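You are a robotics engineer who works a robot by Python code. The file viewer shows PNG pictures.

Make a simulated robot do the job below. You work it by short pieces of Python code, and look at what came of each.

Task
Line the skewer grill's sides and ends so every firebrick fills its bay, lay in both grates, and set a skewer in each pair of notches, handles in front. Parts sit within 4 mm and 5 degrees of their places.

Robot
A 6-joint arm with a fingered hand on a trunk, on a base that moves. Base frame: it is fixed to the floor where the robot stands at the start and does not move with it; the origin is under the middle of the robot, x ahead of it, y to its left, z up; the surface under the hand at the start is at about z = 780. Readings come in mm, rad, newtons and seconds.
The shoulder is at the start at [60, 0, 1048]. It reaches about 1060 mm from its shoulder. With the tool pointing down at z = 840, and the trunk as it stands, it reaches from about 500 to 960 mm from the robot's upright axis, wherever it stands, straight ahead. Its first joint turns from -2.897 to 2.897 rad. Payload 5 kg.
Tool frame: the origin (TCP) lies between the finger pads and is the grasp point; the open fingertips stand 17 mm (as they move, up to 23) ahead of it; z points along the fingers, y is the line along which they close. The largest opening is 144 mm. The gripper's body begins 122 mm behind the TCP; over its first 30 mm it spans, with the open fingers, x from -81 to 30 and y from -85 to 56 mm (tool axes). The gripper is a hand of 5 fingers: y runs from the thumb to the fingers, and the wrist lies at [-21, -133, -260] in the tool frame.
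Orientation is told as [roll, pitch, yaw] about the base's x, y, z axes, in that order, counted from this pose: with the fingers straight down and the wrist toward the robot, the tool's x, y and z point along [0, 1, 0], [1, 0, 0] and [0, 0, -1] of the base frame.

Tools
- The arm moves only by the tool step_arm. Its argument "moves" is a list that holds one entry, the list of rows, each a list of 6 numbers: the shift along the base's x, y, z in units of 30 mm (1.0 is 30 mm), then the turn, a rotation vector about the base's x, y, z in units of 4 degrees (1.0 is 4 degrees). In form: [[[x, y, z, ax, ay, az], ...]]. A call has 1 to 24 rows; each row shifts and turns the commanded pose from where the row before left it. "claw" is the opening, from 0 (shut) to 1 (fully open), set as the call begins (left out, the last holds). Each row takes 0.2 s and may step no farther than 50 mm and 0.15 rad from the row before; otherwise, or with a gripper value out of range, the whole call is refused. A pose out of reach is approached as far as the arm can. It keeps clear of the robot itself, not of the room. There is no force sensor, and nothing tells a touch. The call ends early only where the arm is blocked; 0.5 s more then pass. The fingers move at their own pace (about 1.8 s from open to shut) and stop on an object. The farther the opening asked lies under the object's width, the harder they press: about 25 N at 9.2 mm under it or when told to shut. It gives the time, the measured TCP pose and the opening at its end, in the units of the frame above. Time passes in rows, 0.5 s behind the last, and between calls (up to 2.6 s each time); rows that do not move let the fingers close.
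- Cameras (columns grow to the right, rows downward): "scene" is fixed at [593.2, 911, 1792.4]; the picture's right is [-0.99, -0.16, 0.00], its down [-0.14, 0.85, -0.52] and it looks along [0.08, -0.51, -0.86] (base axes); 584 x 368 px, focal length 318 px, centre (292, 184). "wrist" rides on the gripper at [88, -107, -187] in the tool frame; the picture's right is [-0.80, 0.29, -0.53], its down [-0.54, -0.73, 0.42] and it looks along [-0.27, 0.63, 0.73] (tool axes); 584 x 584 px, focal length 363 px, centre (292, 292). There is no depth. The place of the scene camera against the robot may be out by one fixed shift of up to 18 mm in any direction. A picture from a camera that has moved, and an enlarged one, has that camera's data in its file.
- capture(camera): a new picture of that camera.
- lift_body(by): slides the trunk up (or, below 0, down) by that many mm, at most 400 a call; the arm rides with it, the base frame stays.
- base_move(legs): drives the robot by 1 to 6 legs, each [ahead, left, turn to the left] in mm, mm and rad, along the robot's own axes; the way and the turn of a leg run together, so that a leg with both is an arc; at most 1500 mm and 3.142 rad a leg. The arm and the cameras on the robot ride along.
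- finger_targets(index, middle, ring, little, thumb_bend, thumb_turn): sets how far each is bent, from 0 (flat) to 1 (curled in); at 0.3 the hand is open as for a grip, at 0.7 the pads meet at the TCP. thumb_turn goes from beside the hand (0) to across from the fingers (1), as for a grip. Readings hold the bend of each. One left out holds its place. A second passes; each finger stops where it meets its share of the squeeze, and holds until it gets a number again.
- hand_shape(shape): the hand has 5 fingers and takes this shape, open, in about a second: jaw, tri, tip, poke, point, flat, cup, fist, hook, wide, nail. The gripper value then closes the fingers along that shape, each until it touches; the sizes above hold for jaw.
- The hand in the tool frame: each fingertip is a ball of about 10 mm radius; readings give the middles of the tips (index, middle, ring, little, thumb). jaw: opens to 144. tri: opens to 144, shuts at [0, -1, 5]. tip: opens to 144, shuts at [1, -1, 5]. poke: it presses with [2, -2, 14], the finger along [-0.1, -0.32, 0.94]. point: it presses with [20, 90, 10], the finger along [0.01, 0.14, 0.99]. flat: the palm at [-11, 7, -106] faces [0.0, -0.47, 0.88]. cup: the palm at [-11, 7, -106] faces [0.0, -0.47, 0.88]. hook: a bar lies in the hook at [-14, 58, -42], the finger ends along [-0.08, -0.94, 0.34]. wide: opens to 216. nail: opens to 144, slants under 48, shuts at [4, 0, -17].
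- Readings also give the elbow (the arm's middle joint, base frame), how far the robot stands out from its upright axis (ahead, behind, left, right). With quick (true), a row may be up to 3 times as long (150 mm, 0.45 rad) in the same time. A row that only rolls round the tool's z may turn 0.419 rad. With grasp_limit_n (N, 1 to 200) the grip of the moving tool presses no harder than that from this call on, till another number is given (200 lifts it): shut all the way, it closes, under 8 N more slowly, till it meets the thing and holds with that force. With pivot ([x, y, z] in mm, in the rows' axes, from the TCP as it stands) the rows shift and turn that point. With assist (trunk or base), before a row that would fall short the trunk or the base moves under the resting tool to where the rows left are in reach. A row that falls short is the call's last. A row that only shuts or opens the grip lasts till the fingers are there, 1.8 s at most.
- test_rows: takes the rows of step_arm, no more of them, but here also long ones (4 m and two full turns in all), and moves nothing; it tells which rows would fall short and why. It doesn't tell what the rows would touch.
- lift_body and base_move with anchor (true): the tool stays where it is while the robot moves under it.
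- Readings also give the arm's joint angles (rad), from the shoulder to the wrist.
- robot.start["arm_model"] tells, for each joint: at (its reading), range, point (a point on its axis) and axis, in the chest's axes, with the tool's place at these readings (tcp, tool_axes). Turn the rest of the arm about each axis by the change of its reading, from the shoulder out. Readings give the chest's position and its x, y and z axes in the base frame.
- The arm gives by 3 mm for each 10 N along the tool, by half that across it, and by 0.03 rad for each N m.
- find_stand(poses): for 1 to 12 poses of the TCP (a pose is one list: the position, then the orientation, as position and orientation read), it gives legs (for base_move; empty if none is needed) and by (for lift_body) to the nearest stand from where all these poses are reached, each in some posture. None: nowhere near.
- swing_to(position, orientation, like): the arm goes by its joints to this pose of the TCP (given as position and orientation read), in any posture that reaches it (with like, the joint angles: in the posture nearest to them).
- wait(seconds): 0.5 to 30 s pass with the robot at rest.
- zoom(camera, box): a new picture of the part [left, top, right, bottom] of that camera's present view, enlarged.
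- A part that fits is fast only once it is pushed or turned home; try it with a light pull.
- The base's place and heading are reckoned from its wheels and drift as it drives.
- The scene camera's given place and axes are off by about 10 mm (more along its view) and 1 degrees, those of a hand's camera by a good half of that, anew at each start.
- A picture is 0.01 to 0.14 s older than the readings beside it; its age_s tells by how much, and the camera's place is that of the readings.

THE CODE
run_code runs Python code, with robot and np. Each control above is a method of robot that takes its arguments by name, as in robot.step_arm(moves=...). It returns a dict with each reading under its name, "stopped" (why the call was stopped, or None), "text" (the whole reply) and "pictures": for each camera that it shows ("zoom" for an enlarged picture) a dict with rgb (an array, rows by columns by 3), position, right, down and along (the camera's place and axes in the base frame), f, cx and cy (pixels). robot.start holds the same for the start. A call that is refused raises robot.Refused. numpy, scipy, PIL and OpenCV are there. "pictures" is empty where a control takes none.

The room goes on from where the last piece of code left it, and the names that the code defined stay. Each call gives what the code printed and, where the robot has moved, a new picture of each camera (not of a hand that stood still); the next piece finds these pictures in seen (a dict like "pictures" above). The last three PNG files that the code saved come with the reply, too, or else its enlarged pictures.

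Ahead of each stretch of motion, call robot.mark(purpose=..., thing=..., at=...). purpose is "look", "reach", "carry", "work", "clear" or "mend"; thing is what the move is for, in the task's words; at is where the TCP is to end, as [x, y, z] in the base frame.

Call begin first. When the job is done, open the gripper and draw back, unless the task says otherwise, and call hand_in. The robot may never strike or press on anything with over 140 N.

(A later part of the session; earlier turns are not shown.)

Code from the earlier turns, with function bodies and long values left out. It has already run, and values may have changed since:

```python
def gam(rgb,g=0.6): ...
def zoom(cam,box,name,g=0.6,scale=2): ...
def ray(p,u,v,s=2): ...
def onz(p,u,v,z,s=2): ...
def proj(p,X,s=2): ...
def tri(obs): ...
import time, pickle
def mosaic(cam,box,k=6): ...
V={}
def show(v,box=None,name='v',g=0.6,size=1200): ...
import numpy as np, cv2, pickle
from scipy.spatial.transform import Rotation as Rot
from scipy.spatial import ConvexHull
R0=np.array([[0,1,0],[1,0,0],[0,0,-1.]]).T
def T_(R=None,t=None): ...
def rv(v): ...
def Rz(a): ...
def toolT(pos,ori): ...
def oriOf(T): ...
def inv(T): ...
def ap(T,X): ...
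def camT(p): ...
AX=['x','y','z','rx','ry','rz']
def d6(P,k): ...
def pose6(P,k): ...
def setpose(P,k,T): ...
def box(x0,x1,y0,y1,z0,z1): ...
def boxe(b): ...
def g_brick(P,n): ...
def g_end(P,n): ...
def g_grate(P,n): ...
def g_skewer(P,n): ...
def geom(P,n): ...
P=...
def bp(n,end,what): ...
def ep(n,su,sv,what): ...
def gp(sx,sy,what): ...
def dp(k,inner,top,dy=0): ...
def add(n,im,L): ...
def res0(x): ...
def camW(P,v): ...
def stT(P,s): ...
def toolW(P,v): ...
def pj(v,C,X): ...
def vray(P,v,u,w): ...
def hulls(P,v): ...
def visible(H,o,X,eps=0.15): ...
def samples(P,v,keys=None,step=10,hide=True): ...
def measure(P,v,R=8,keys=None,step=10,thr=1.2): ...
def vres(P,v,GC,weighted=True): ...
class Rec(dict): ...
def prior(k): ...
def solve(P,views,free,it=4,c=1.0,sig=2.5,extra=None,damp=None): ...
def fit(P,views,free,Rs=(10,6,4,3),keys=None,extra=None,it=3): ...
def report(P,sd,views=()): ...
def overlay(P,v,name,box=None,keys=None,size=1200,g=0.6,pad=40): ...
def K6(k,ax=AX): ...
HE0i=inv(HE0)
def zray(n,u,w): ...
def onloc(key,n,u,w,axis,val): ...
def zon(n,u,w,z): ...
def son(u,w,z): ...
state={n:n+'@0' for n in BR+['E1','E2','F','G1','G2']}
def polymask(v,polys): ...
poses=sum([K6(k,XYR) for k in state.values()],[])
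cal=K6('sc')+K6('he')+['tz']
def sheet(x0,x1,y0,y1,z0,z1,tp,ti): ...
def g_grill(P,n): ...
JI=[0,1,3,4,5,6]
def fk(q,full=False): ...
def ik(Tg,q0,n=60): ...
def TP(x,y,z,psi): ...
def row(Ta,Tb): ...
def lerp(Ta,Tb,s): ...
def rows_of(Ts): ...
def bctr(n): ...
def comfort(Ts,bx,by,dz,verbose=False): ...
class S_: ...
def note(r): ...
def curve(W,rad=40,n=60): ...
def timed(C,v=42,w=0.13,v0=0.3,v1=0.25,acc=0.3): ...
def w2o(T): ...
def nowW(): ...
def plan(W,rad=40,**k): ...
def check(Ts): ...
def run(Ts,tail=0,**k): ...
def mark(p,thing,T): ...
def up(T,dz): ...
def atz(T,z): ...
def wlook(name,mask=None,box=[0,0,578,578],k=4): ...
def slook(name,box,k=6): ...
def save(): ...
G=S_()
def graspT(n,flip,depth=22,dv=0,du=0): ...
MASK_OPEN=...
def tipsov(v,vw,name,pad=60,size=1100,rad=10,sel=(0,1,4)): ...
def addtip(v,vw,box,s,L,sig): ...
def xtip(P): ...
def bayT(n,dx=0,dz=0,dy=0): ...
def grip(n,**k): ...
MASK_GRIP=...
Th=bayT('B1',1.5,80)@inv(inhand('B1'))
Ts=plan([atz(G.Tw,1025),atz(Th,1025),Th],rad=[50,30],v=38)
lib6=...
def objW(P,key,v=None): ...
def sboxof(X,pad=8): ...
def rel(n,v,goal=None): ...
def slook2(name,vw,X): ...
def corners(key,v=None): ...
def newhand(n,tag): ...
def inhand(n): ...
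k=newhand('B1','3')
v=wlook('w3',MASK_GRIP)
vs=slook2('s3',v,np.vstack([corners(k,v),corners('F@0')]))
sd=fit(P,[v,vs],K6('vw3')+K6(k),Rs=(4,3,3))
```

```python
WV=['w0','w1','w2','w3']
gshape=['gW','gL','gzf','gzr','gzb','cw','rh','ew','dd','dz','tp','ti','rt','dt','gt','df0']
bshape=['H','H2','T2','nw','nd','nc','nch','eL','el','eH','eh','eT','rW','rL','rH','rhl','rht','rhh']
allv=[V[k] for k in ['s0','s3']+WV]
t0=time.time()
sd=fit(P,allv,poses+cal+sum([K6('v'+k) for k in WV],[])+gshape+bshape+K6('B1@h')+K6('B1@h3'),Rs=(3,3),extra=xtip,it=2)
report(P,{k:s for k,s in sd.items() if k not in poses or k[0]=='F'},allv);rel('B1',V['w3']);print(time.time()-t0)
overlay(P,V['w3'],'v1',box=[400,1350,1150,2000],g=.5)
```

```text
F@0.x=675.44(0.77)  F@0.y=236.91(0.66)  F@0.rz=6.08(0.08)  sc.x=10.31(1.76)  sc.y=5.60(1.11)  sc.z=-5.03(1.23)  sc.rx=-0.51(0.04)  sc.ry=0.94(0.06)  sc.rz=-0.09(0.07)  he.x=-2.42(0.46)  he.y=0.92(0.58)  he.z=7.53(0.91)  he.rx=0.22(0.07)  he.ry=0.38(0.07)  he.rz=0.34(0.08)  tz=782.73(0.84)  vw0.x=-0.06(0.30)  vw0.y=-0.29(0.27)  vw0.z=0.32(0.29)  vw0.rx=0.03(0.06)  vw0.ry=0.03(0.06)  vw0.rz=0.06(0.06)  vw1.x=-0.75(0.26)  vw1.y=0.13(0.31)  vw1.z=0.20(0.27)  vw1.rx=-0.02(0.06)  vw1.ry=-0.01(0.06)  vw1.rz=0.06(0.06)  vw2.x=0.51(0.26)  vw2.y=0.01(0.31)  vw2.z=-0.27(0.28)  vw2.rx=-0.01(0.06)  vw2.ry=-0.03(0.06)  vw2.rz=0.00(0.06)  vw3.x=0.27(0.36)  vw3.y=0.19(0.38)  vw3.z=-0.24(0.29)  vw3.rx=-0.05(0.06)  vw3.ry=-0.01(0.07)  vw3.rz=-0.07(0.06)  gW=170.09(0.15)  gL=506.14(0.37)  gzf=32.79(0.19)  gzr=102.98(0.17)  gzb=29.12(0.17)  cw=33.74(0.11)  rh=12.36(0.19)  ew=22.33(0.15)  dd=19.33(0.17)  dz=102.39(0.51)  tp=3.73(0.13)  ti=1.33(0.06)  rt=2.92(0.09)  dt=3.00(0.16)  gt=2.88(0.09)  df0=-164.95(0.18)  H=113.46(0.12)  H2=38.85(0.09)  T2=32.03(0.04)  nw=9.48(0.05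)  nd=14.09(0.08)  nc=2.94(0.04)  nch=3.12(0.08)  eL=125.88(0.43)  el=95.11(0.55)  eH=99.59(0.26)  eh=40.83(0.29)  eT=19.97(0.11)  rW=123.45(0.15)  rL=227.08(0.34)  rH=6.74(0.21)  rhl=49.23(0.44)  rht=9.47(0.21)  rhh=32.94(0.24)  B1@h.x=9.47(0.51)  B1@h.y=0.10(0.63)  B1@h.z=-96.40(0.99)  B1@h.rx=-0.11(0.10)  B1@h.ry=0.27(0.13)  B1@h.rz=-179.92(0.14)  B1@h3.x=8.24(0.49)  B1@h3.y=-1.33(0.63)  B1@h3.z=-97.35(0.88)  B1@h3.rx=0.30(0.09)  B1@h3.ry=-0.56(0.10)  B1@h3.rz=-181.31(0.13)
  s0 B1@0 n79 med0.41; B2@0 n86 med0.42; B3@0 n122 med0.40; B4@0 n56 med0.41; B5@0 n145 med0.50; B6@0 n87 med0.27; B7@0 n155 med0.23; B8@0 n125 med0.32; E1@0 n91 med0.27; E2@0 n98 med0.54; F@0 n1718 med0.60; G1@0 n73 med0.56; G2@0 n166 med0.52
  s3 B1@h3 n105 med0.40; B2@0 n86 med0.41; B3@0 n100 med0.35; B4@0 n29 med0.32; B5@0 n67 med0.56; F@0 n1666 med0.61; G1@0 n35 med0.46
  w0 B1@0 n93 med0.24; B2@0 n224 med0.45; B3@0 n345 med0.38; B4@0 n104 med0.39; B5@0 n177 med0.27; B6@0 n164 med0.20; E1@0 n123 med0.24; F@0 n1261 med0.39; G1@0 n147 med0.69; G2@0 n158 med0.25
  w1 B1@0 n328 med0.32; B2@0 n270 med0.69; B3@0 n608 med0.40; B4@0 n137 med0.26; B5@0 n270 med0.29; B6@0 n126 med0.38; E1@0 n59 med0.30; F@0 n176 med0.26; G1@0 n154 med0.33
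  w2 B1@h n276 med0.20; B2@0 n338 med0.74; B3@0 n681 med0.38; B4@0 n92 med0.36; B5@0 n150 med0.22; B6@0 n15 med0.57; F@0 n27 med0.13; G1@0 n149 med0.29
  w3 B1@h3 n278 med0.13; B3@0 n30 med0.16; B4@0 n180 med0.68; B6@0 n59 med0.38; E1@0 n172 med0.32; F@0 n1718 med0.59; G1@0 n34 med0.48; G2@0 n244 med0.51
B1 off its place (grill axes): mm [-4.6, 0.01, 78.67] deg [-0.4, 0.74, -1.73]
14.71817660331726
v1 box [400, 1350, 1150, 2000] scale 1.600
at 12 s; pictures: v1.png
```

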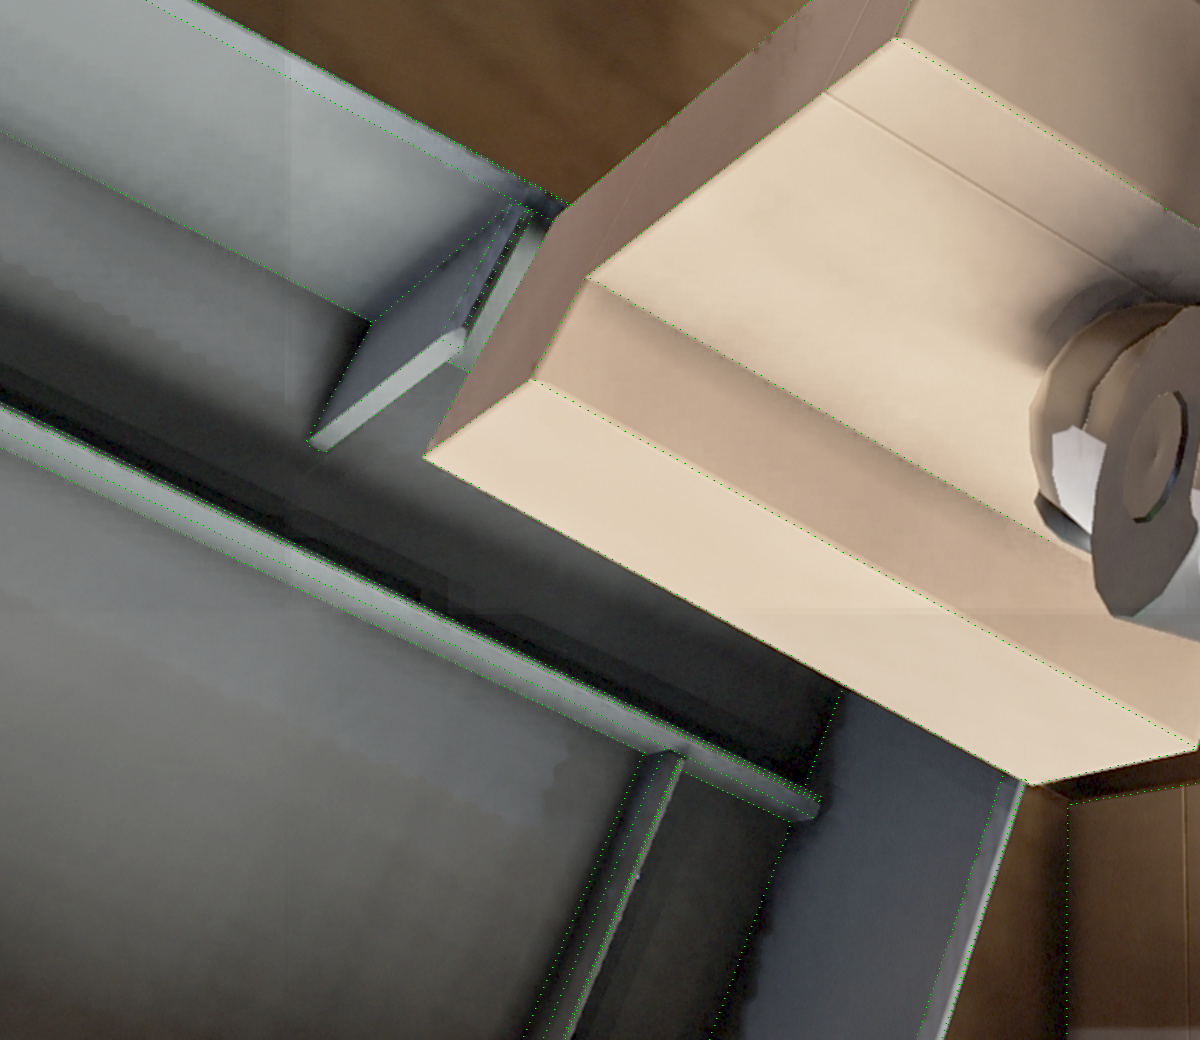

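```python
G.Tw=toolW(P,V['w3']);Hi=inv(inhand('B1'))
Ts=[G.Tw]+[bayT('B1',dx,dz)@Hi for dx,dz in[(1.5,77),(1,73),(0.8,68),(0.6,62),(0.4,53),(0.2,43),(0,34),(0,28)]]
r=run(Ts,tail=1)
def inspect(n,name,mask,scene=False,Rs=(10,6,4,3),goal=None,keys=None):
    k=newhand(n,name[1:]);v=wlook(name,mask);vv=[v]
    sd=fit(P,vv,K6('v'+name)+K6(k),Rs=Rs,keys=keys)
    if scene:
        rel(n,v,goal)
        vv.append(slook2('s'+name[1:],v,corners(k,v)));sd=fit(P,vv,K6('v'+name)+K6(k),Rs=(4,3,3),keys=keys)
    report(P,sd,vv);G.Tw=toolW(P,v)
    return rel(n,v,goal)
inspect('B1','w4',MASK_GRIP,True)
overlay(P,V['w4'],'v1',box=[0,800,1700,2312],g=.5)
```

```text
t=14.0 pos [775.1, 36.1, 940.4] ori [0.29, -0.63, 7.68] gap 13.3 q [0.01, 0.47, 1.56, 0.07, 0.54, -0.43] chest [1.9, 0.3, 1047.5] 
  reading-goal (world) [ 3.  -0.9 -0.4] rot deg [0.01, -0.06, 0.29]
B1 off its place (grill axes): mm [1.0, -0.21, 24.54] deg [0.56, 0.78, 0.95]
vw4.x=0.19(0.08)  vw4.y=-0.85(0.04)  vw4.z=-0.49(0.08)  vw4.rx=-0.08(0.02)  vw4.ry=0.01(0.03)  vw4.rz=0.00(0.01)  B1@h4.x=8.76(0.15)  B1@h4.y=-1.36(0.18)  B1@h4.z=-100.32(0.57)  B1@h4.rx=-0.14(0.09)  B1@h4.ry=-1.41(0.11)  B1@h4.rz=-180.55(0.11)
  w4 B1@h4 n254 med0.44; B4@0 n160 med0.66; B6@0 n47 med0.55; B7@0 n11 med0.39; E1@0 n158 med0.37; F@0 n1776 med0.55; G1@0 n1 med2.20; G2@0 n280 med0.54
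  s4 B1@h4 n96 med1.78; B2@0 n72 med0.41; B3@0 n70 med0.31; B4@0 n34 med0.61; B5@0 n25 med1.55; F@0 n555 med0.59; G1@0 n11 med1.01
B1 off its place (grill axes): mm [0.81, -0.03, 25.25] deg [0.57, 0.67, 1.02]
v1 box [0, 800, 1700, 2312] scale 0.706
at 14 s; pictures: scene, wrist, v1.png
```

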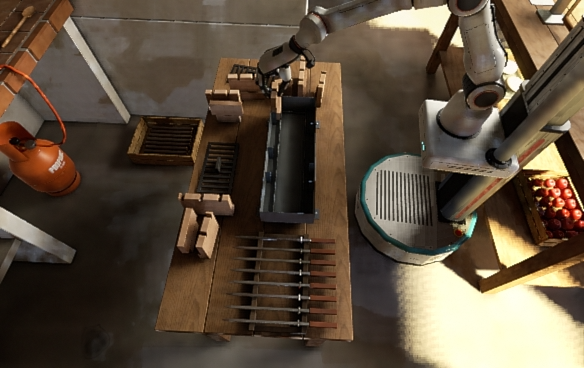

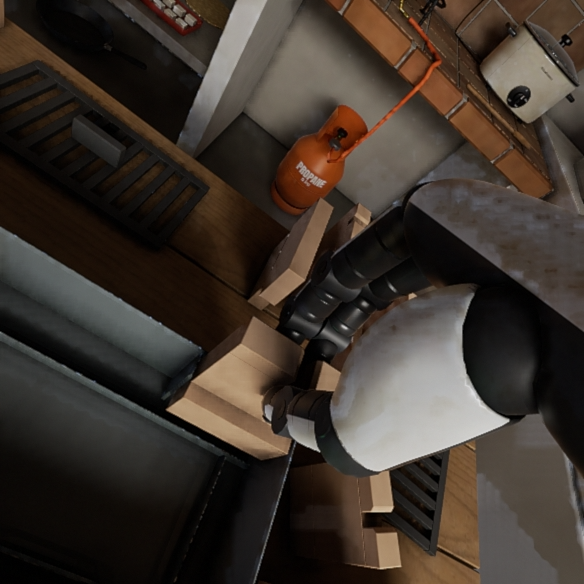

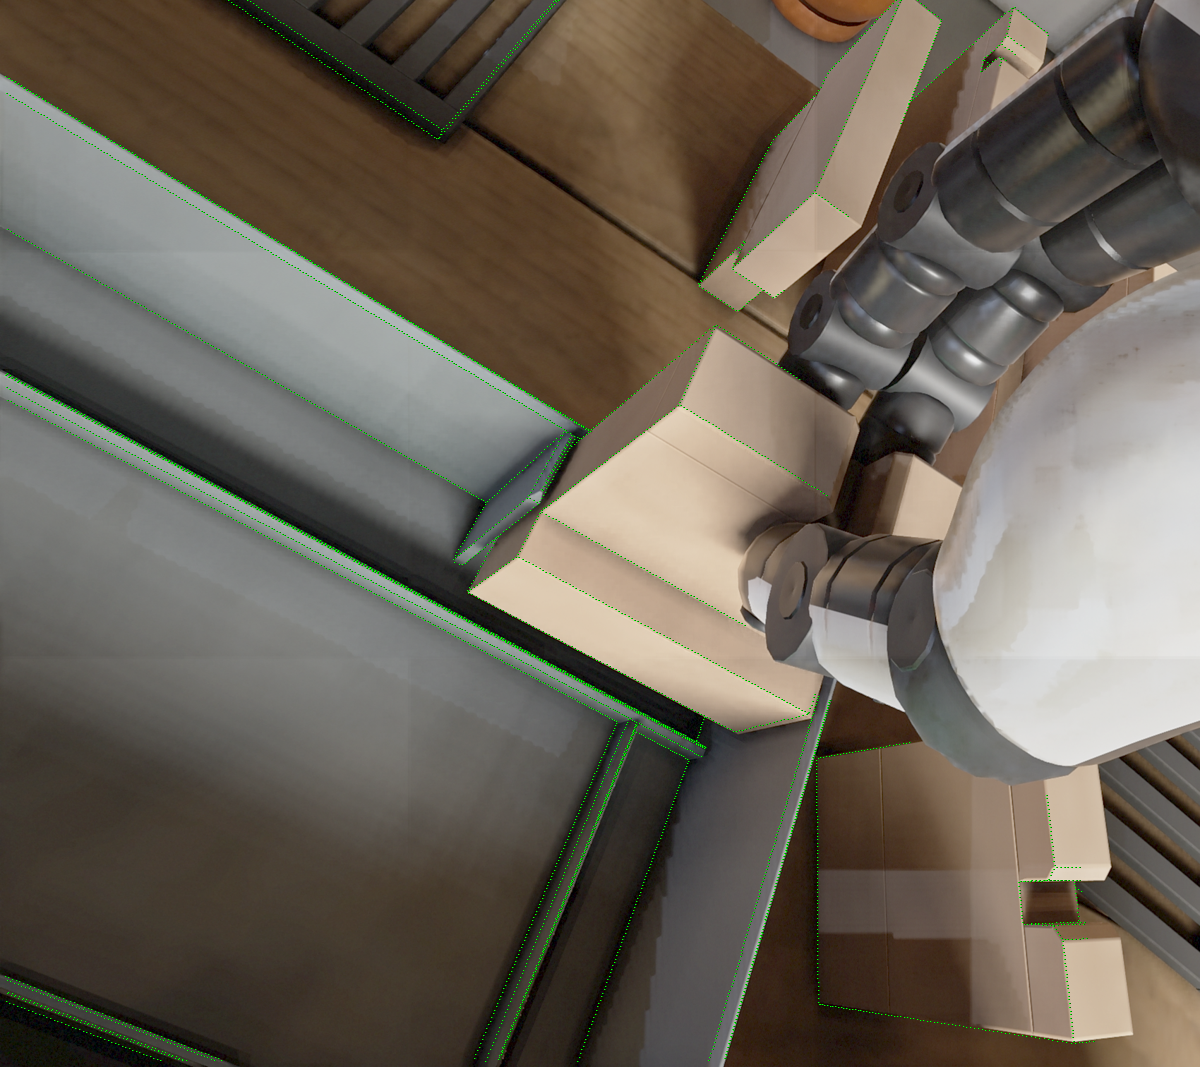

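```python
overlay(P,V['w4'],'v1',keys=[state['B1']],g=.6);overlay(P,V['s4'],'v2',keys=[state['B1']],pad=60)
for l in G.log[-3:]: print(l['t'],l['position'],l['orientation'],l['joint angles'],l['chest position'],l['chest axes'],l['fingertips'])
for l in G.log:
    T=T_(np.array(l['chest axes']).T,l['chest position'])@fk(np.array(l['joint angles'])[JI]);print(l['t'],T[:3,3]-l['position'],np.degrees(oriOf(T)-l['orientation']).round(2).tolist())
```

```text
v1 box [623, 1222, 1211, 1877] scale 1.832
v2 box [0, 0, 173, 336] scale 3.571
7.3 [582.1, -310.0, 880.1] [-0.004, -0.001, 0.041] [0.71, 0.375, 0.0, 1.862, 0.686, 0.66, -1.581] [1.4, -0.1, 1047.8] [[1.0, 0.0, -0.001], [0.0, 1.0, 0.0005], [0.001, -0.0005, 1.0]] [[12.9, 17.3, 5.1], [-13.5, 16.7, 4.5], [-35.3, -8.6, -87.3], [-51.1, -8.6, -94.3], [0.6, -18.3, 4.4]]
11.7 [770.3, 37.6, 991.6] [-0.002, 0.002, 0.101] [-0.007, 0.419, 0.0, 1.496, -0.079, 0.681, -0.333] [1.9, 0.3, 1047.5] [[1.0, 0.0, -0.0017], [0.0, 1.0, -0.0004], [0.0017, 0.0004, 1.0]] [[12.1, 17.3, 6.0], [-12.7, 17.1, 6.0], [-36.6, -6.5, -92.6], [-53.4, -6.5, -100.8], [0.6, -18.3, 4.4]]
14.0 [775.1, 36.1, 940.4] [0.005, -0.011, 0.134] [0.009, 0.468, 0.0, 1.559, 0.066, 0.543, -0.431] [1.9, 0.3, 1047.5] [[1.0, 0.0, -0.0017], [0.0, 1.0, -0.0004], [0.0017, 0.0004, 1.0]] [[12.1, 17.3, 6.0], [-12.7, 17.1, 6.0], [-36.6, -6.5, -92.6], [-53.4, -6.5, -100.8], [0.6, -18.3, 4.4]]
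0.0 [0.7 0.3 1.3] [-0.11, -0.1, 0.02]
0.9 [0.  0.8 0. ] [0.04, 0.05, 0.02]
3.6 [-0.4 -0.5 -0.5] [-0.02, 0.05, 0.06]
5.2 [0.2 1.2 1.2] [0.0, -0.06, -0.16]
7.3 [ 0.2  0.6 -0.9] [-0.07, 0.07, -0.1]
11.7 [0.3 0.2 0.1] [-0.1, 0.07, -0.01]
14.0 [-1.  -0.4  0.5] [0.03, -0.09, -0.01]
at 14 s; pictures: v1.png, v2.png
```

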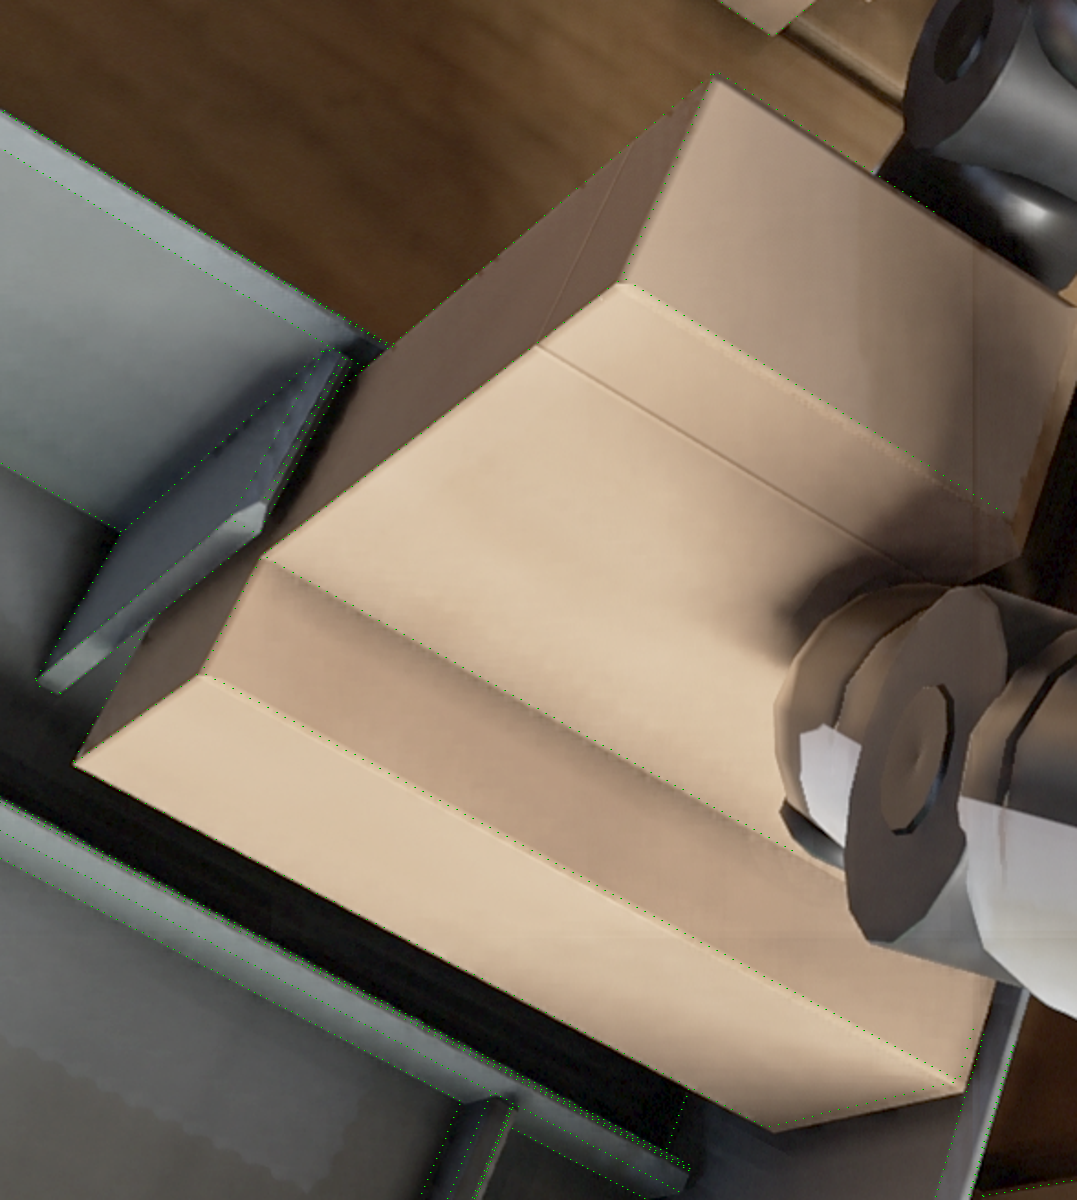

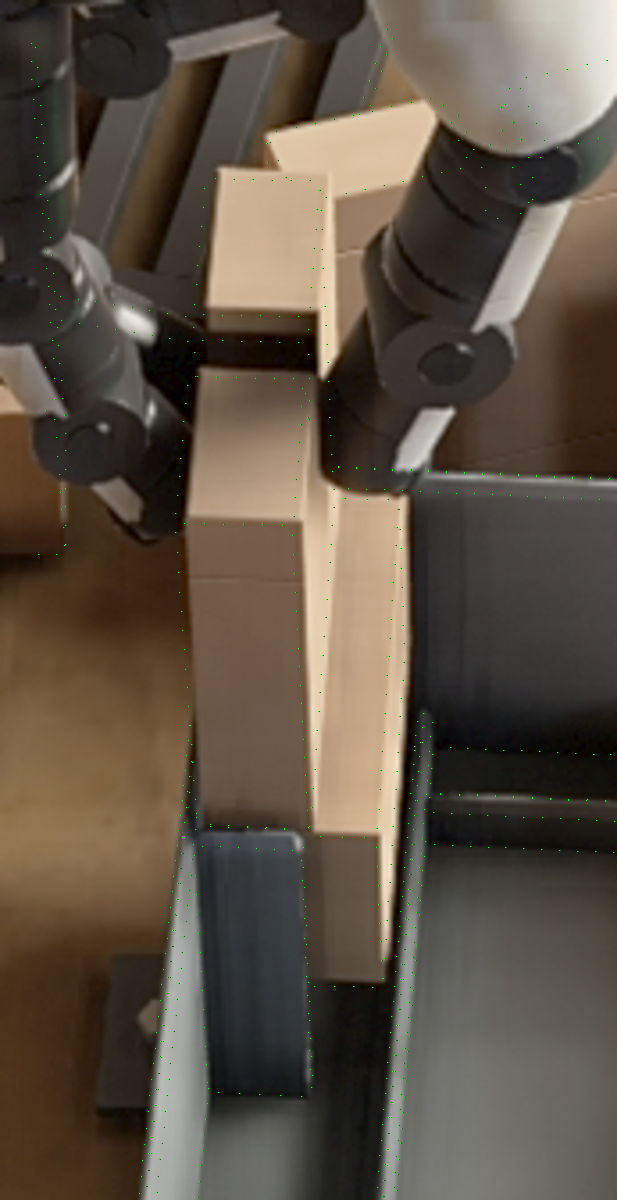

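```python
def score(P,views,key=None):
    s=0
    for v in views:
        measure(P,v,2.5,[key] if key else None);r=vres(P,v,{},False)
        if len(r): s+=(np.concatenate([m[5] for m in v['M']])*np.exp(-0.5*(r/0.7)**2)).sum()
    return s
def fit2(P,views,free,Rs,keys=None,extra=None):
    for R in Rs:
        for v in views: measure(P,v,R if v['cam']=='wrist' else max(2.5,R/2.2),keys)
        sd=solve(P,views,free,it=3,c=max(0.7,R/6),extra=extra)
    return sd
def multifit(views,key,starts,sched=((14,9,6,4,3),(8,6,4,3))):
    base={k:P.get(k,0.) for k in K6(key)};best=None
    for i,dd in enumerate(starts):
        for Rs in (sched if i==0 else sched[:1]):
            Q=dict(P);Q.update({k:base[k]+d for k,d in zip(K6(key),dd)})
            sd=fit2(Q,views,K6(key),Rs,[key]);s=score(Q,views,key)
            if best is None or s>best[0]+0.3: best=(s,Q)
            print('%.0f'%s,end=' ')
    P.update({k:best[1][k] for k in K6(key)});print('<- scores')
STARTS=[(0,0,0,0,0,0),(0,0,2,0,0,0),(0,0,-2,0,0,0),(0,0,0,0,0,.02),(0,0,0,0,0,-.02)]
def inspect(n,name,mask,scene=True,goal=None,keys=None,again=False,starts=STARTS):
    if not again:
        k=newhand(n,name[1:]);v=wlook(name,mask);vv=[v]
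        if scene: vv.append(slook2('s'+name[1:],v,corners(k,v)))
    else:
        k=state[n];v=V[name];vv=[v]+([V['s'+name[1:]]] if scene else [])
    fixed=[o for o in v['objs'] if o!=k and (keys is None or o in keys)]
    fit2(P,[v],K6('v'+name),(14,9,6,4,3),fixed)
    multifit(vv,k,starts)
    sd=fit2(P,vv,K6('v'+name)+K6(k),(3,3),fixed+[k])
    report(P,sd,vv);G.Tw=toolW(P,v)
    return rel(n,v,goal)
for a in AX: P['B1@h4.'+a]=P['B1@h3.'+a]
t0=time.time();inspect('B1','w4',MASK_GRIP,again=True);print(time.time()-t0)
overlay(P,V['w4'],'v1',keys=[state['B1']],g=.6);overlay(P,V['s4'],'v2',keys=[state['B1']],pad=60)
```

```text
234 242 228 242 241 231 <- scores
vw4.x=0.19(0.08)  vw4.y=-0.84(0.04)  vw4.z=-0.48(0.08)  vw4.rx=-0.08(0.02)  vw4.ry=0.01(0.03)  vw4.rz=0.00(0.01)  B1@h4.x=8.05(0.11)  B1@h4.y=-1.20(0.14)  B1@h4.z=-97.46(0.39)  B1@h4.rx=0.15(0.08)  B1@h4.ry=-0.73(0.10)  B1@h4.rz=-180.85(0.11)
  w4 B1@h4 n258 med0.19; B4@0 n160 med0.64; B6@0 n46 med0.57; B7@0 n11 med0.34; E1@0 n158 med0.39; F@0 n1773 med0.56; G1@0 n1 med2.20; G2@0 n280 med0.58
  s4 B1@h4 n96 med0.43; B2@0 n72 med0.41; B3@0 n70 med0.31; B4@0 n34 med0.61; B5@0 n24 med1.50; F@0 n560 med0.59; G1@0 n11 med1.01
B1 off its place (grill axes): mm [0.06, 0.08, 28.09] deg [0.3, -0.0, 0.72]
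21.82717514038086
v1 box [624, 1222, 1212, 1880] scale 1.824
v2 box [0, 0, 174, 334] scale 3.593
at 14 s; pictures: v1.png, v2.png
```

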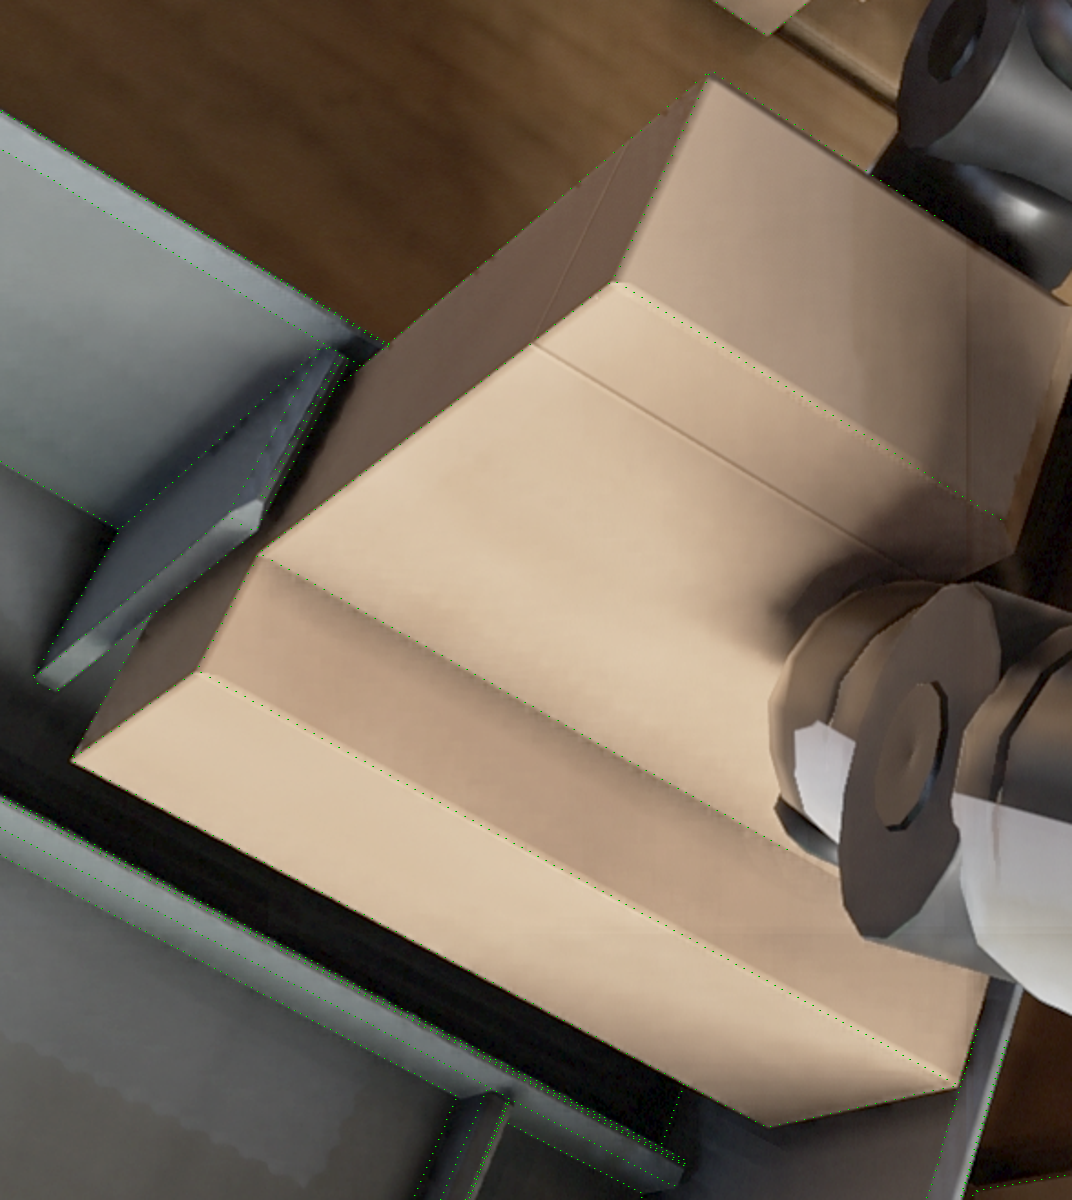

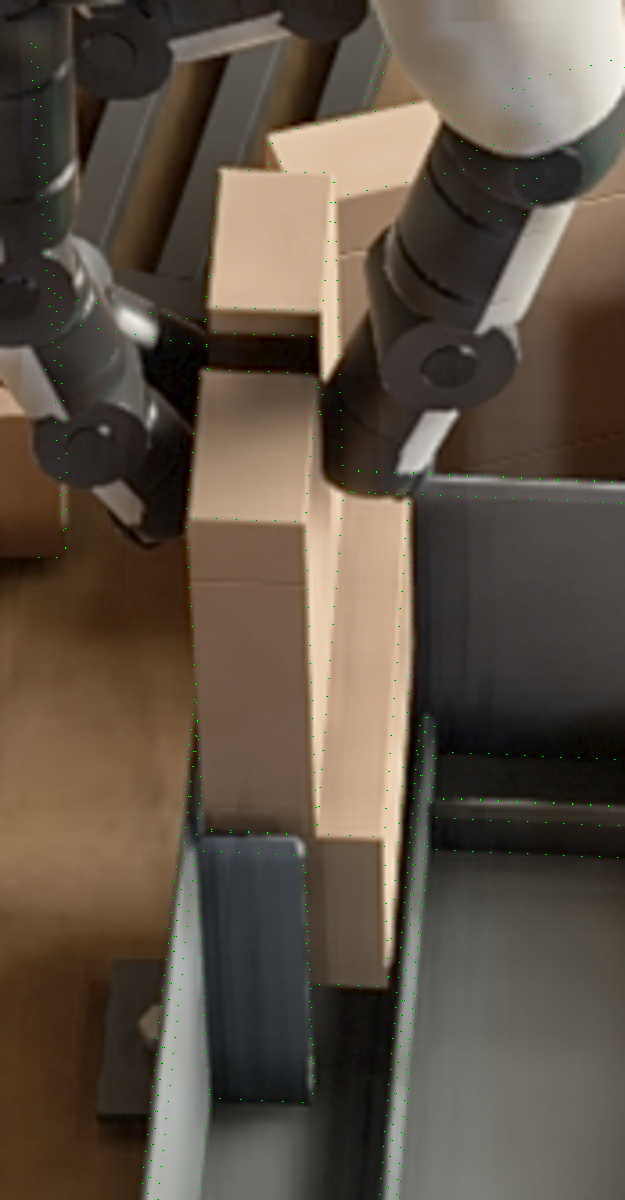

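```python
for k in['w1','w2','w3','w4']:
    v=V[k];print(k,'read',v['read']['position'],'from cam pose',(v['T']@HE0i)[:3,3],'fit',toolW(P,v)[:3,3])
Hi=inv(inhand('B1'))
print('goal', (bayT('B1',0,28)@Hi)[:3,3], Ts[-1][:3,3])
```

```text
w1 read [581.5, -306.6, 945.9] from cam pose [ 580.  -306.6  945.6] fit [ 580.1 -307.3  945.4]
w2 read [582.1, -310.0, 880.1] from cam pose [ 580.8 -310.5  879. ] fit [ 580.8 -309.9  879.3]
w3 read [770.3, 37.6, 991.6] from cam pose [768.5  37.4 991.3] fit [768.7  37.6 991.6]
w4 read [775.1, 36.1, 940.4] from cam pose [772.9  36.6 940.5] fit [772.1  36.7 941. ]
goal [772.   37.2 940.9] [772.1  37.  940.8]
at 14 s; pictures: none, as the robot has not moved
```

```python
lib7=r'''
def handsph(gap):
    a=max(gap-14,-14)/2;S=[]
    for y,z,r,k in[(-18,4,10.5,1),(-23,-8,11,.95),(-28,-20,12,.9),(-35,-38,12,.75),(-43,-58,15,.55),(-48,-85,20,.3),(-50,-115,28,.1)]: S.append((0,y-a*k,z,r))
    for x in(12.3,-13.3):
        for y,z,r,k in[(17,5,10,1),(23,-5,10,.92),(29,-16,11,.82),(36,-29,11,.65),(43,-43,12,.5),(42,-70,13,.25),(35,-95,15,0)]: S.append((x,y+a*k,z,r))
    S+=[(-37,25,-68,12),(-37,0,-70,12),(-57,15,-80,12),(-55,10,-125,30),(0,10,-125,32),(-25,-50,-150,50),(87,-106,-187,40),(-21,-133,-260,65)]
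    return np.array(S,float)
def clear(Ts,gap,held=None,skip=()):
    S=handsph(gap);out={};outb={}
    Tf=[lerp(a,b,s) for a,b in zip(Ts[:-1],Ts[1:]) for s in(0,.25,.5,.75)]+[Ts[-1]]
    X=np.stack([ap(T,S[:,:3]) for T in Tf])
    if held:
        E=geom(P,held)[1];pts=np.concatenate([E[:,0]+(E[:,1]-E[:,0])*s for s in np.linspace(0,1,9)]);Hh=inhand(held)
        Y=np.stack([ap(T@Hh,pts) for T in Tf])
    for n,key in state.items():
        if n==held or n in skip or '@h' in key: continue
        T=objW(P,key);d=1e9;db=1e9
        for pt in geom(P,n)[0]:
            e=ConvexHull(ap(T,pt)).equations
            d=min(d,((X@e[:,:3].T+e[:,3]).max(2)-S[:,3]).min())
            if held: db=min(db,(Y@e[:,:3].T+e[:,3]).max(2).min())
        if d<25: out[n]=round(float(d),1)
        if db<25: outb[n]=round(float(db),1)
    print('clearance hand',out,'table %.0f'%((X[...,2]-S[:,3]).min()-P['tz']),('load '+str(outb)) if held else '')
    return min(list(out.values())+[99]),min(list(outb.values())+[99])
def placed(n,T):
    k=n+'@g';setpose(P,k,inv(objW(P,'F@0'))@T);state[n]=k
def graspT(n,flip,depth=22,dv=0,du=0):
    T=objW(P,state[n]);H=P['H'] if n[0]=='B' else P['eH']
    c=[10 if n[0]=='B' else 0,0,H-depth+5]
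    return T@T_(Rz(np.pi if flip else 0)@R0,c)@T_(None,[dv+0.4,du+0.5,0])
def grip(n,**k):
    r=note(robot.step_arm(moves=[[[0.]*6]],claw=0,**k));print(r['fingertips'],r['bend'])
    key=n+'@h';setpose(P,key,T_(R0)@inv(nowW())@objW(P,state[n]));state[n]=key
    return r
def release(claw): return note(robot.step_arm(moves=[[[0.]*6]],claw=claw))
'''
open('lib7.py','w').write(lib7);exec(lib7)
Hi=inv(inhand('B1'))
Ts=[G.Tw]+[bayT('B1',dx,dz)@Hi for dx,dz in[(-.2,23),(-.3,16),(-.2,10),(0,4),(0,0.5),(0,-0.7)]]
r=run(Ts)
if not r['stopped']:
    placed('B1',bayT('B1'));Tl=G.Tw
    Tg=graspT('B4',False);Tpre=up(Tg,55)
    Ts=plan([atz(Tl,985),atz(Tpre,975),Tpre],rad=[25,25])
    clear(Ts,44);clear([Tpre,Tg],44);ok=check(Ts)
    mark('clear','firebrick (85 mm)',atz(Tl,985));release(0.31)
```

```text
t=15.4 pos [775.4, 37.1, 913.6] ori [-0.23, -0.69, 7.39] gap 13.3 q [0.0, 0.5, 1.59, 0.07, 0.47, -0.4] chest [1.9, 0.3, 1047.5] 
  reading-goal (world) [ 3.4 -0.1  1.4] rot deg [-0.37, -0.0, 0.46]
clearance hand {'B1': 11.7, 'B4': 23.0, 'F': 16.3} table 115 
clearance hand {'B1': 15.2, 'B4': 12.0} table 81 
rows 14 ikerr 0.0 qmin [-0.04, 0.4, 1.38, -1.03, 0.47, -0.4] qmax [0.0, 0.58, 1.6, 0.08, 1.19, 1.17] max dq 0.24
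every row is in reach
t=17.0 pos [773.8, 36.3, 912.2] ori [-0.23, -0.69, 7.39] gap 43.5 q [0.0, 0.5, 1.59, 0.07, 0.47, -0.4] chest [1.6, 0.3, 1047.5]
at 17 s; pictures: scene, wrist
```

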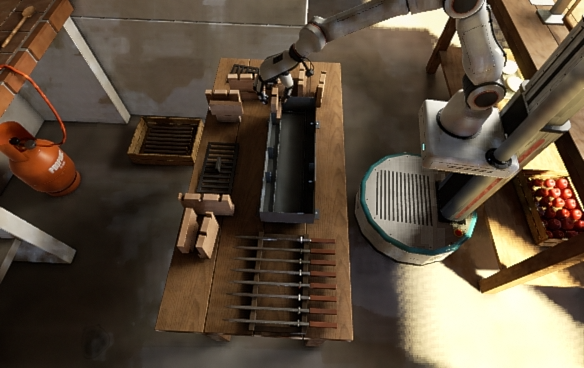

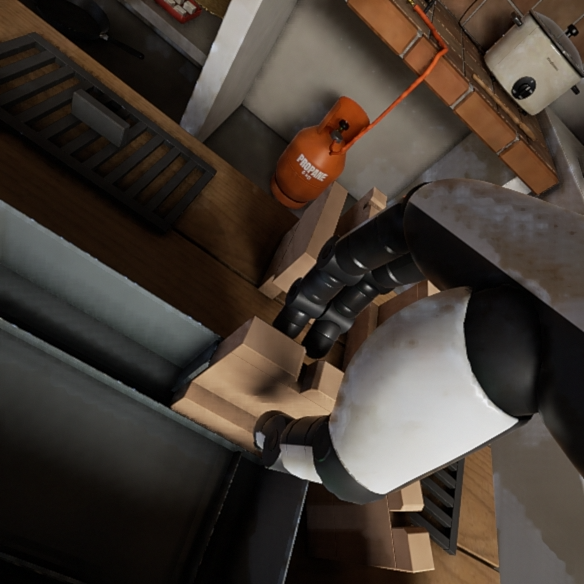

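```python
def seated(n,name,mask=MASK_OPEN,goal=None,scene=True):
    k=state[n];v=wlook(name,mask);vv=[v]
    if scene: vv.append(slook2('s'+name[1:],v,corners(k,v)))
    fit2(P,[v],K6('v'+name),(12,8,5,3),[o for o in v['objs'] if o!=k])
    multifit(vv,k,STARTS[:1]);sd=fit2(P,vv,K6('v'+name)+K6(k),(3,3));report(P,sd,vv)
    return rel(n,v,goal)
d,w=seated('B1','w5')
if abs(d[2])<1.5:
    mark('reach','firebrick (70 mm)',Tg);r=run(Ts)
```

```text
189 206 <- scores
vw5.x=1.59(0.07)  vw5.y=-1.10(0.04)  vw5.z=0.80(0.09)  vw5.rx=-0.02(0.02)  vw5.ry=0.10(0.03)  vw5.rz=0.05(0.01)  B1@g.x=84.22(0.14)  B1@g.y=-209.30(0.18)  B1@g.z=34.34(0.31)  B1@g.rx=0.05(0.10)  B1@g.ry=0.22(0.10)  B1@g.rz=180.49(0.16)
  w5 B1@g n240 med0.28; B4@0 n57 med2.45; B6@0 n55 med0.51; E1@0 n164 med0.32; F@0 n1721 med0.47; G2@0 n300 med0.78
  s5 B1@g n92 med0.43; B2@0 n62 med0.36; B3@0 n53 med0.30; B4@0 n21 med1.11; B5@0 n25 med0.61; F@0 n621 med0.58; G1@0 n6 med0.06
B1 off its place (grill axes): mm [0.07, 0.3, 1.56] deg [-0.05, -0.22, 0.49]
at 17 s; pictures: 166_zoom.png, 167_zoom.png, 168_zoom.png
```

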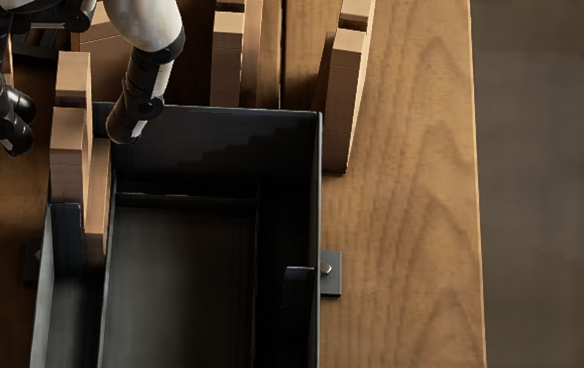

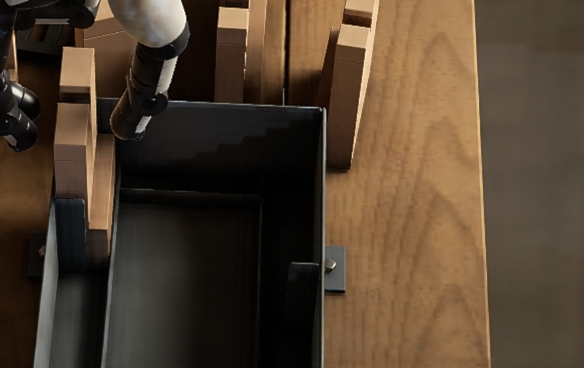

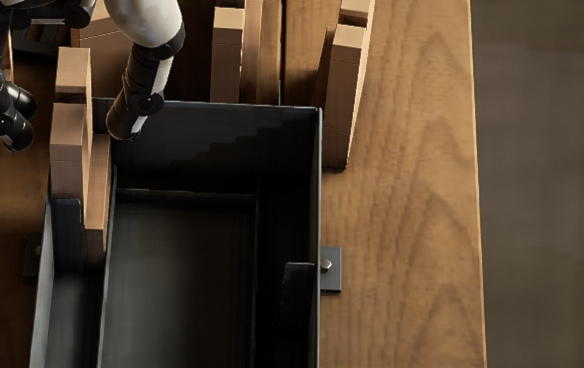

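```python
def camfit(v,keys,n=5):
    k='v'+v['name'];best=None
    for i,dd in enumerate([(0,0,0),(0,0,0),(1,0,0),(-1,0,0),(0,1,0),(0,-1,0),(0,0,1)][:n+2]):
        Q=dict(P);Q.update({a:0. for a in K6(k)});Q.update(dict(zip(K6(k),map(float,dd))))
        fit2(Q,[v],K6(k),(12,8,5,3) if i==0 else (6,4,3),keys)
        measure(Q,v,2.5,keys);r=vres(Q,v,{},False);s=(np.concatenate([m[5] for m in v['M']])*np.exp(-0.5*(r/0.7)**2)).sum()
        print('%.0f'%s,end=' ')
        if best is None or s>best[0]: best=(s,Q)
    P.update({a:best[1][a] for a in K6(k)});print('<- cam scores')
v=V['w5'];k='B1@g'
camfit(v,[o for o in v['objs'] if o!=k])
vv=[v,V['s5']];multifit(vv,k,STARTS[:3]);sd=fit2(P,vv,K6('vw5')+K6(k),(3,3));report(P,sd,vv);rel('B1',v)
overlay(P,v,'v1',box=[400,1150,1500,2250],g=.55);overlay(P,V['s5'],'v2',keys=[k],pad=60)
```

```text
941 484 888 464 449 780 727 <- cam scores
194 200 196 201 <- scores
vw5.x=1.59(0.07)  vw5.y=-1.10(0.04)  vw5.z=0.79(0.09)  vw5.rx=-0.02(0.02)  vw5.ry=0.10(0.03)  vw5.rz=0.05(0.01)  B1@g.x=84.24(0.15)  B1@g.y=-209.30(0.18)  B1@g.z=34.20(0.33)  B1@g.rx=0.01(0.11)  B1@g.ry=0.19(0.10)  B1@g.rz=180.46(0.16)
  w5 B1@g n240 med0.32; B4@0 n57 med2.40; B6@0 n55 med0.51; E1@0 n164 med0.31; F@0 n1721 med0.47; G2@0 n300 med0.81
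  s5 B1@g n92 med0.41; B2@0 n62 med0.36; B3@0 n53 med0.30; B4@0 n21 med1.11; B5@0 n25 med0.61; F@0 n621 med0.58; G1@0 n6 med0.06
B1 off its place (grill axes): mm [0.09, 0.3, 1.41] deg [-0.01, -0.19, 0.46]
v1 box [400, 1150, 1500, 2250] scale 1.091
v2 box [0, 0, 175, 332] scale 3.614
at 17 s; pictures: v1.png, v2.png
```

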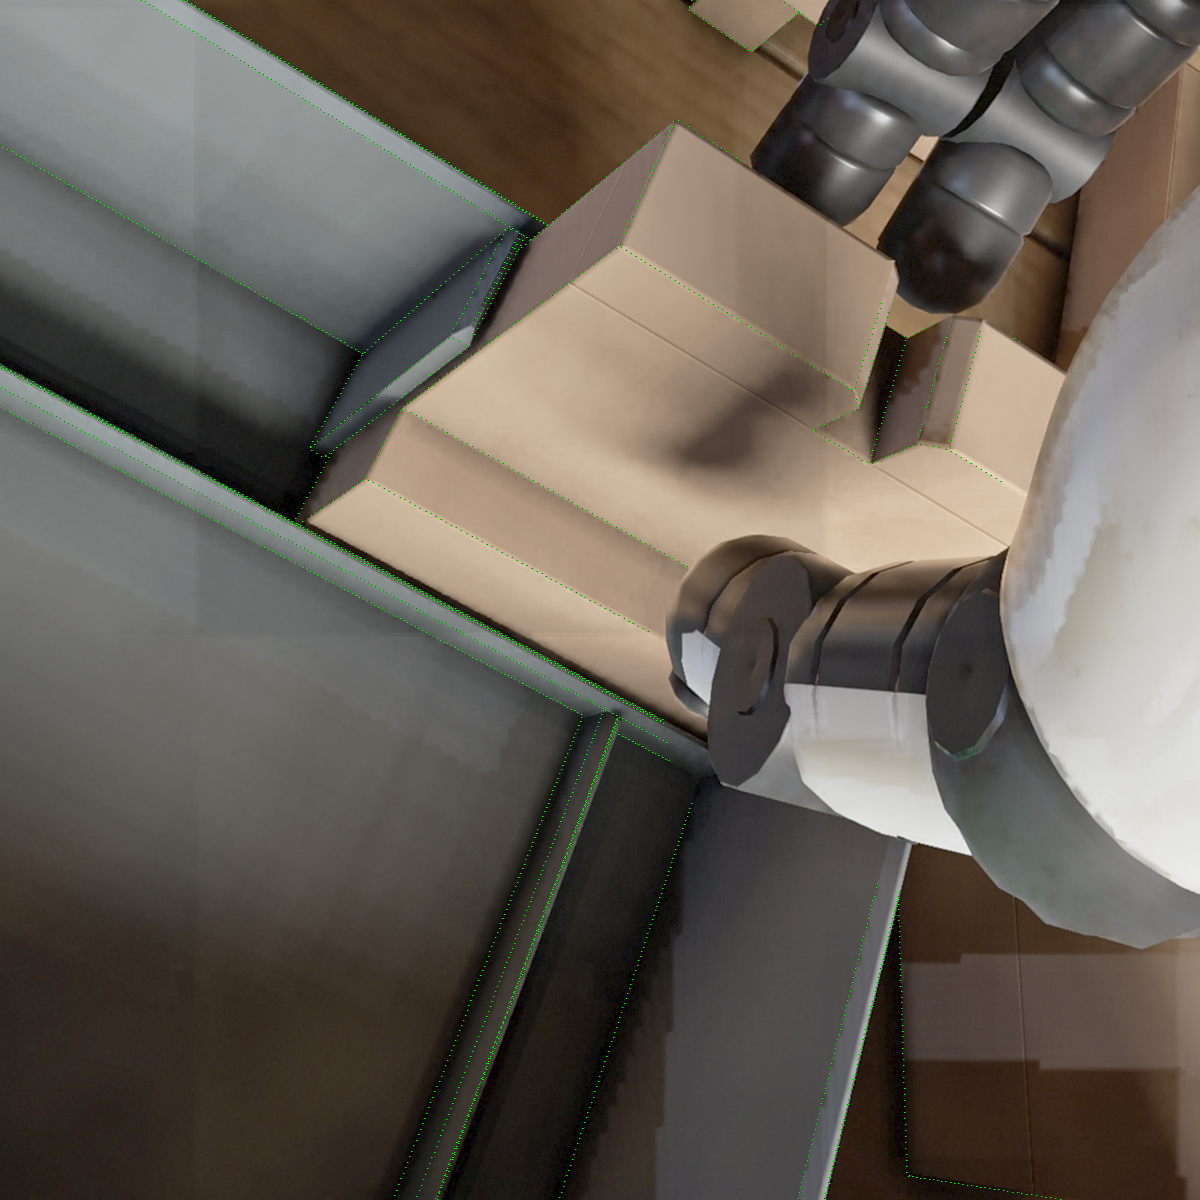

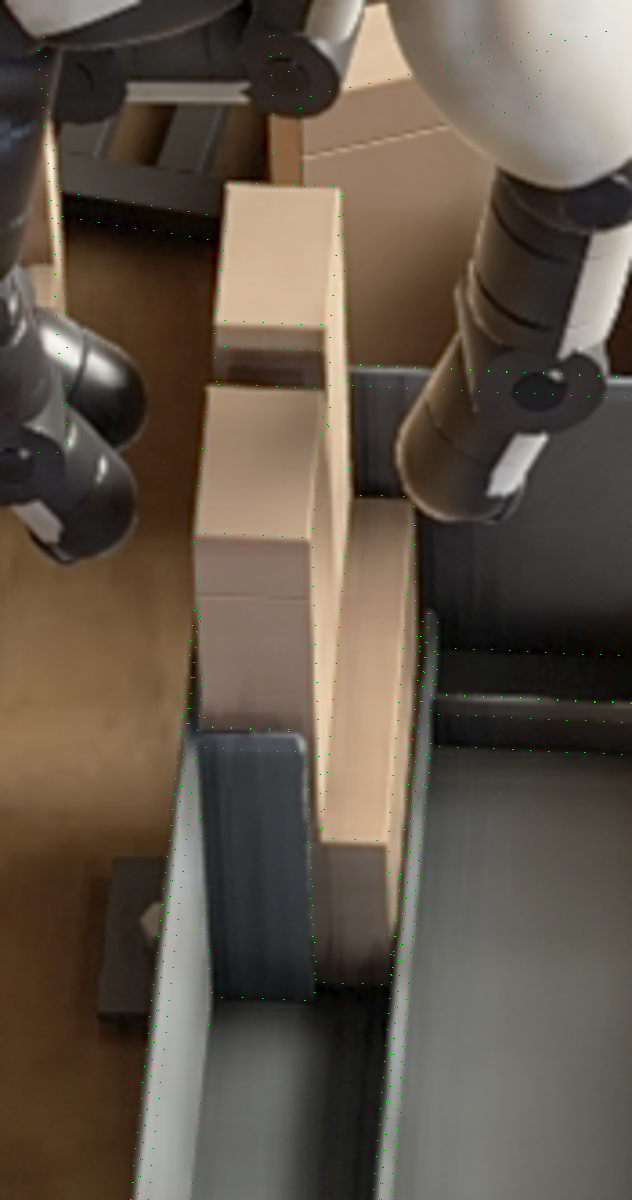

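```python
G.Tw=Tl
Tg=graspT('B4',False);Tpre=up(Tg,55)
Ts=plan([atz(Tl,985),atz(Tpre,975),Tpre],rad=[25,25])
mark('reach','firebrick (70 mm)',Tg);r=run(Ts,tail=1)
v=wlook('w6',MASK_OPEN)
camfit(v,None,n=1)
sd=fit2(P,[v],K6('vw6'),(3,));report(P,sd,[v])
overlay(P,v,'v1',g=.55)
```

```text
t=20.2 pos [761.0, -90.7, 935.2] ori [-0.29, 0.0, -62.8] gap 43.6 q [-0.03, 0.58, 1.39, -1.03, 1.16, 1.16] chest [1.7, 0.2, 1047.5] 
  reading-goal (world) [ 2.2 -0.6  1. ] rot deg [-0.13, 0.26, 0.24]
649 383 275 <- cam scores
vw6.x=-0.99(0.04)  vw6.y=0.73(0.04)  vw6.z=-0.12(0.07)  vw6.rx=-0.04(0.02)  vw6.ry=-0.13(0.02)  vw6.rz=0.17(0.01)
  w6 B1@g n81 med1.74; B2@0 n122 med0.86; B3@0 n125 med1.73; B4@0 n196 med1.48; B5@0 n601 med0.88; B6@0 n14 med2.01; F@0 n465 med0.99; G1@0 n244 med0.82
v1 box [0, 0, 2312, 2312] scale 0.519
at 20 s; pictures: scene, wrist, v1.png
```

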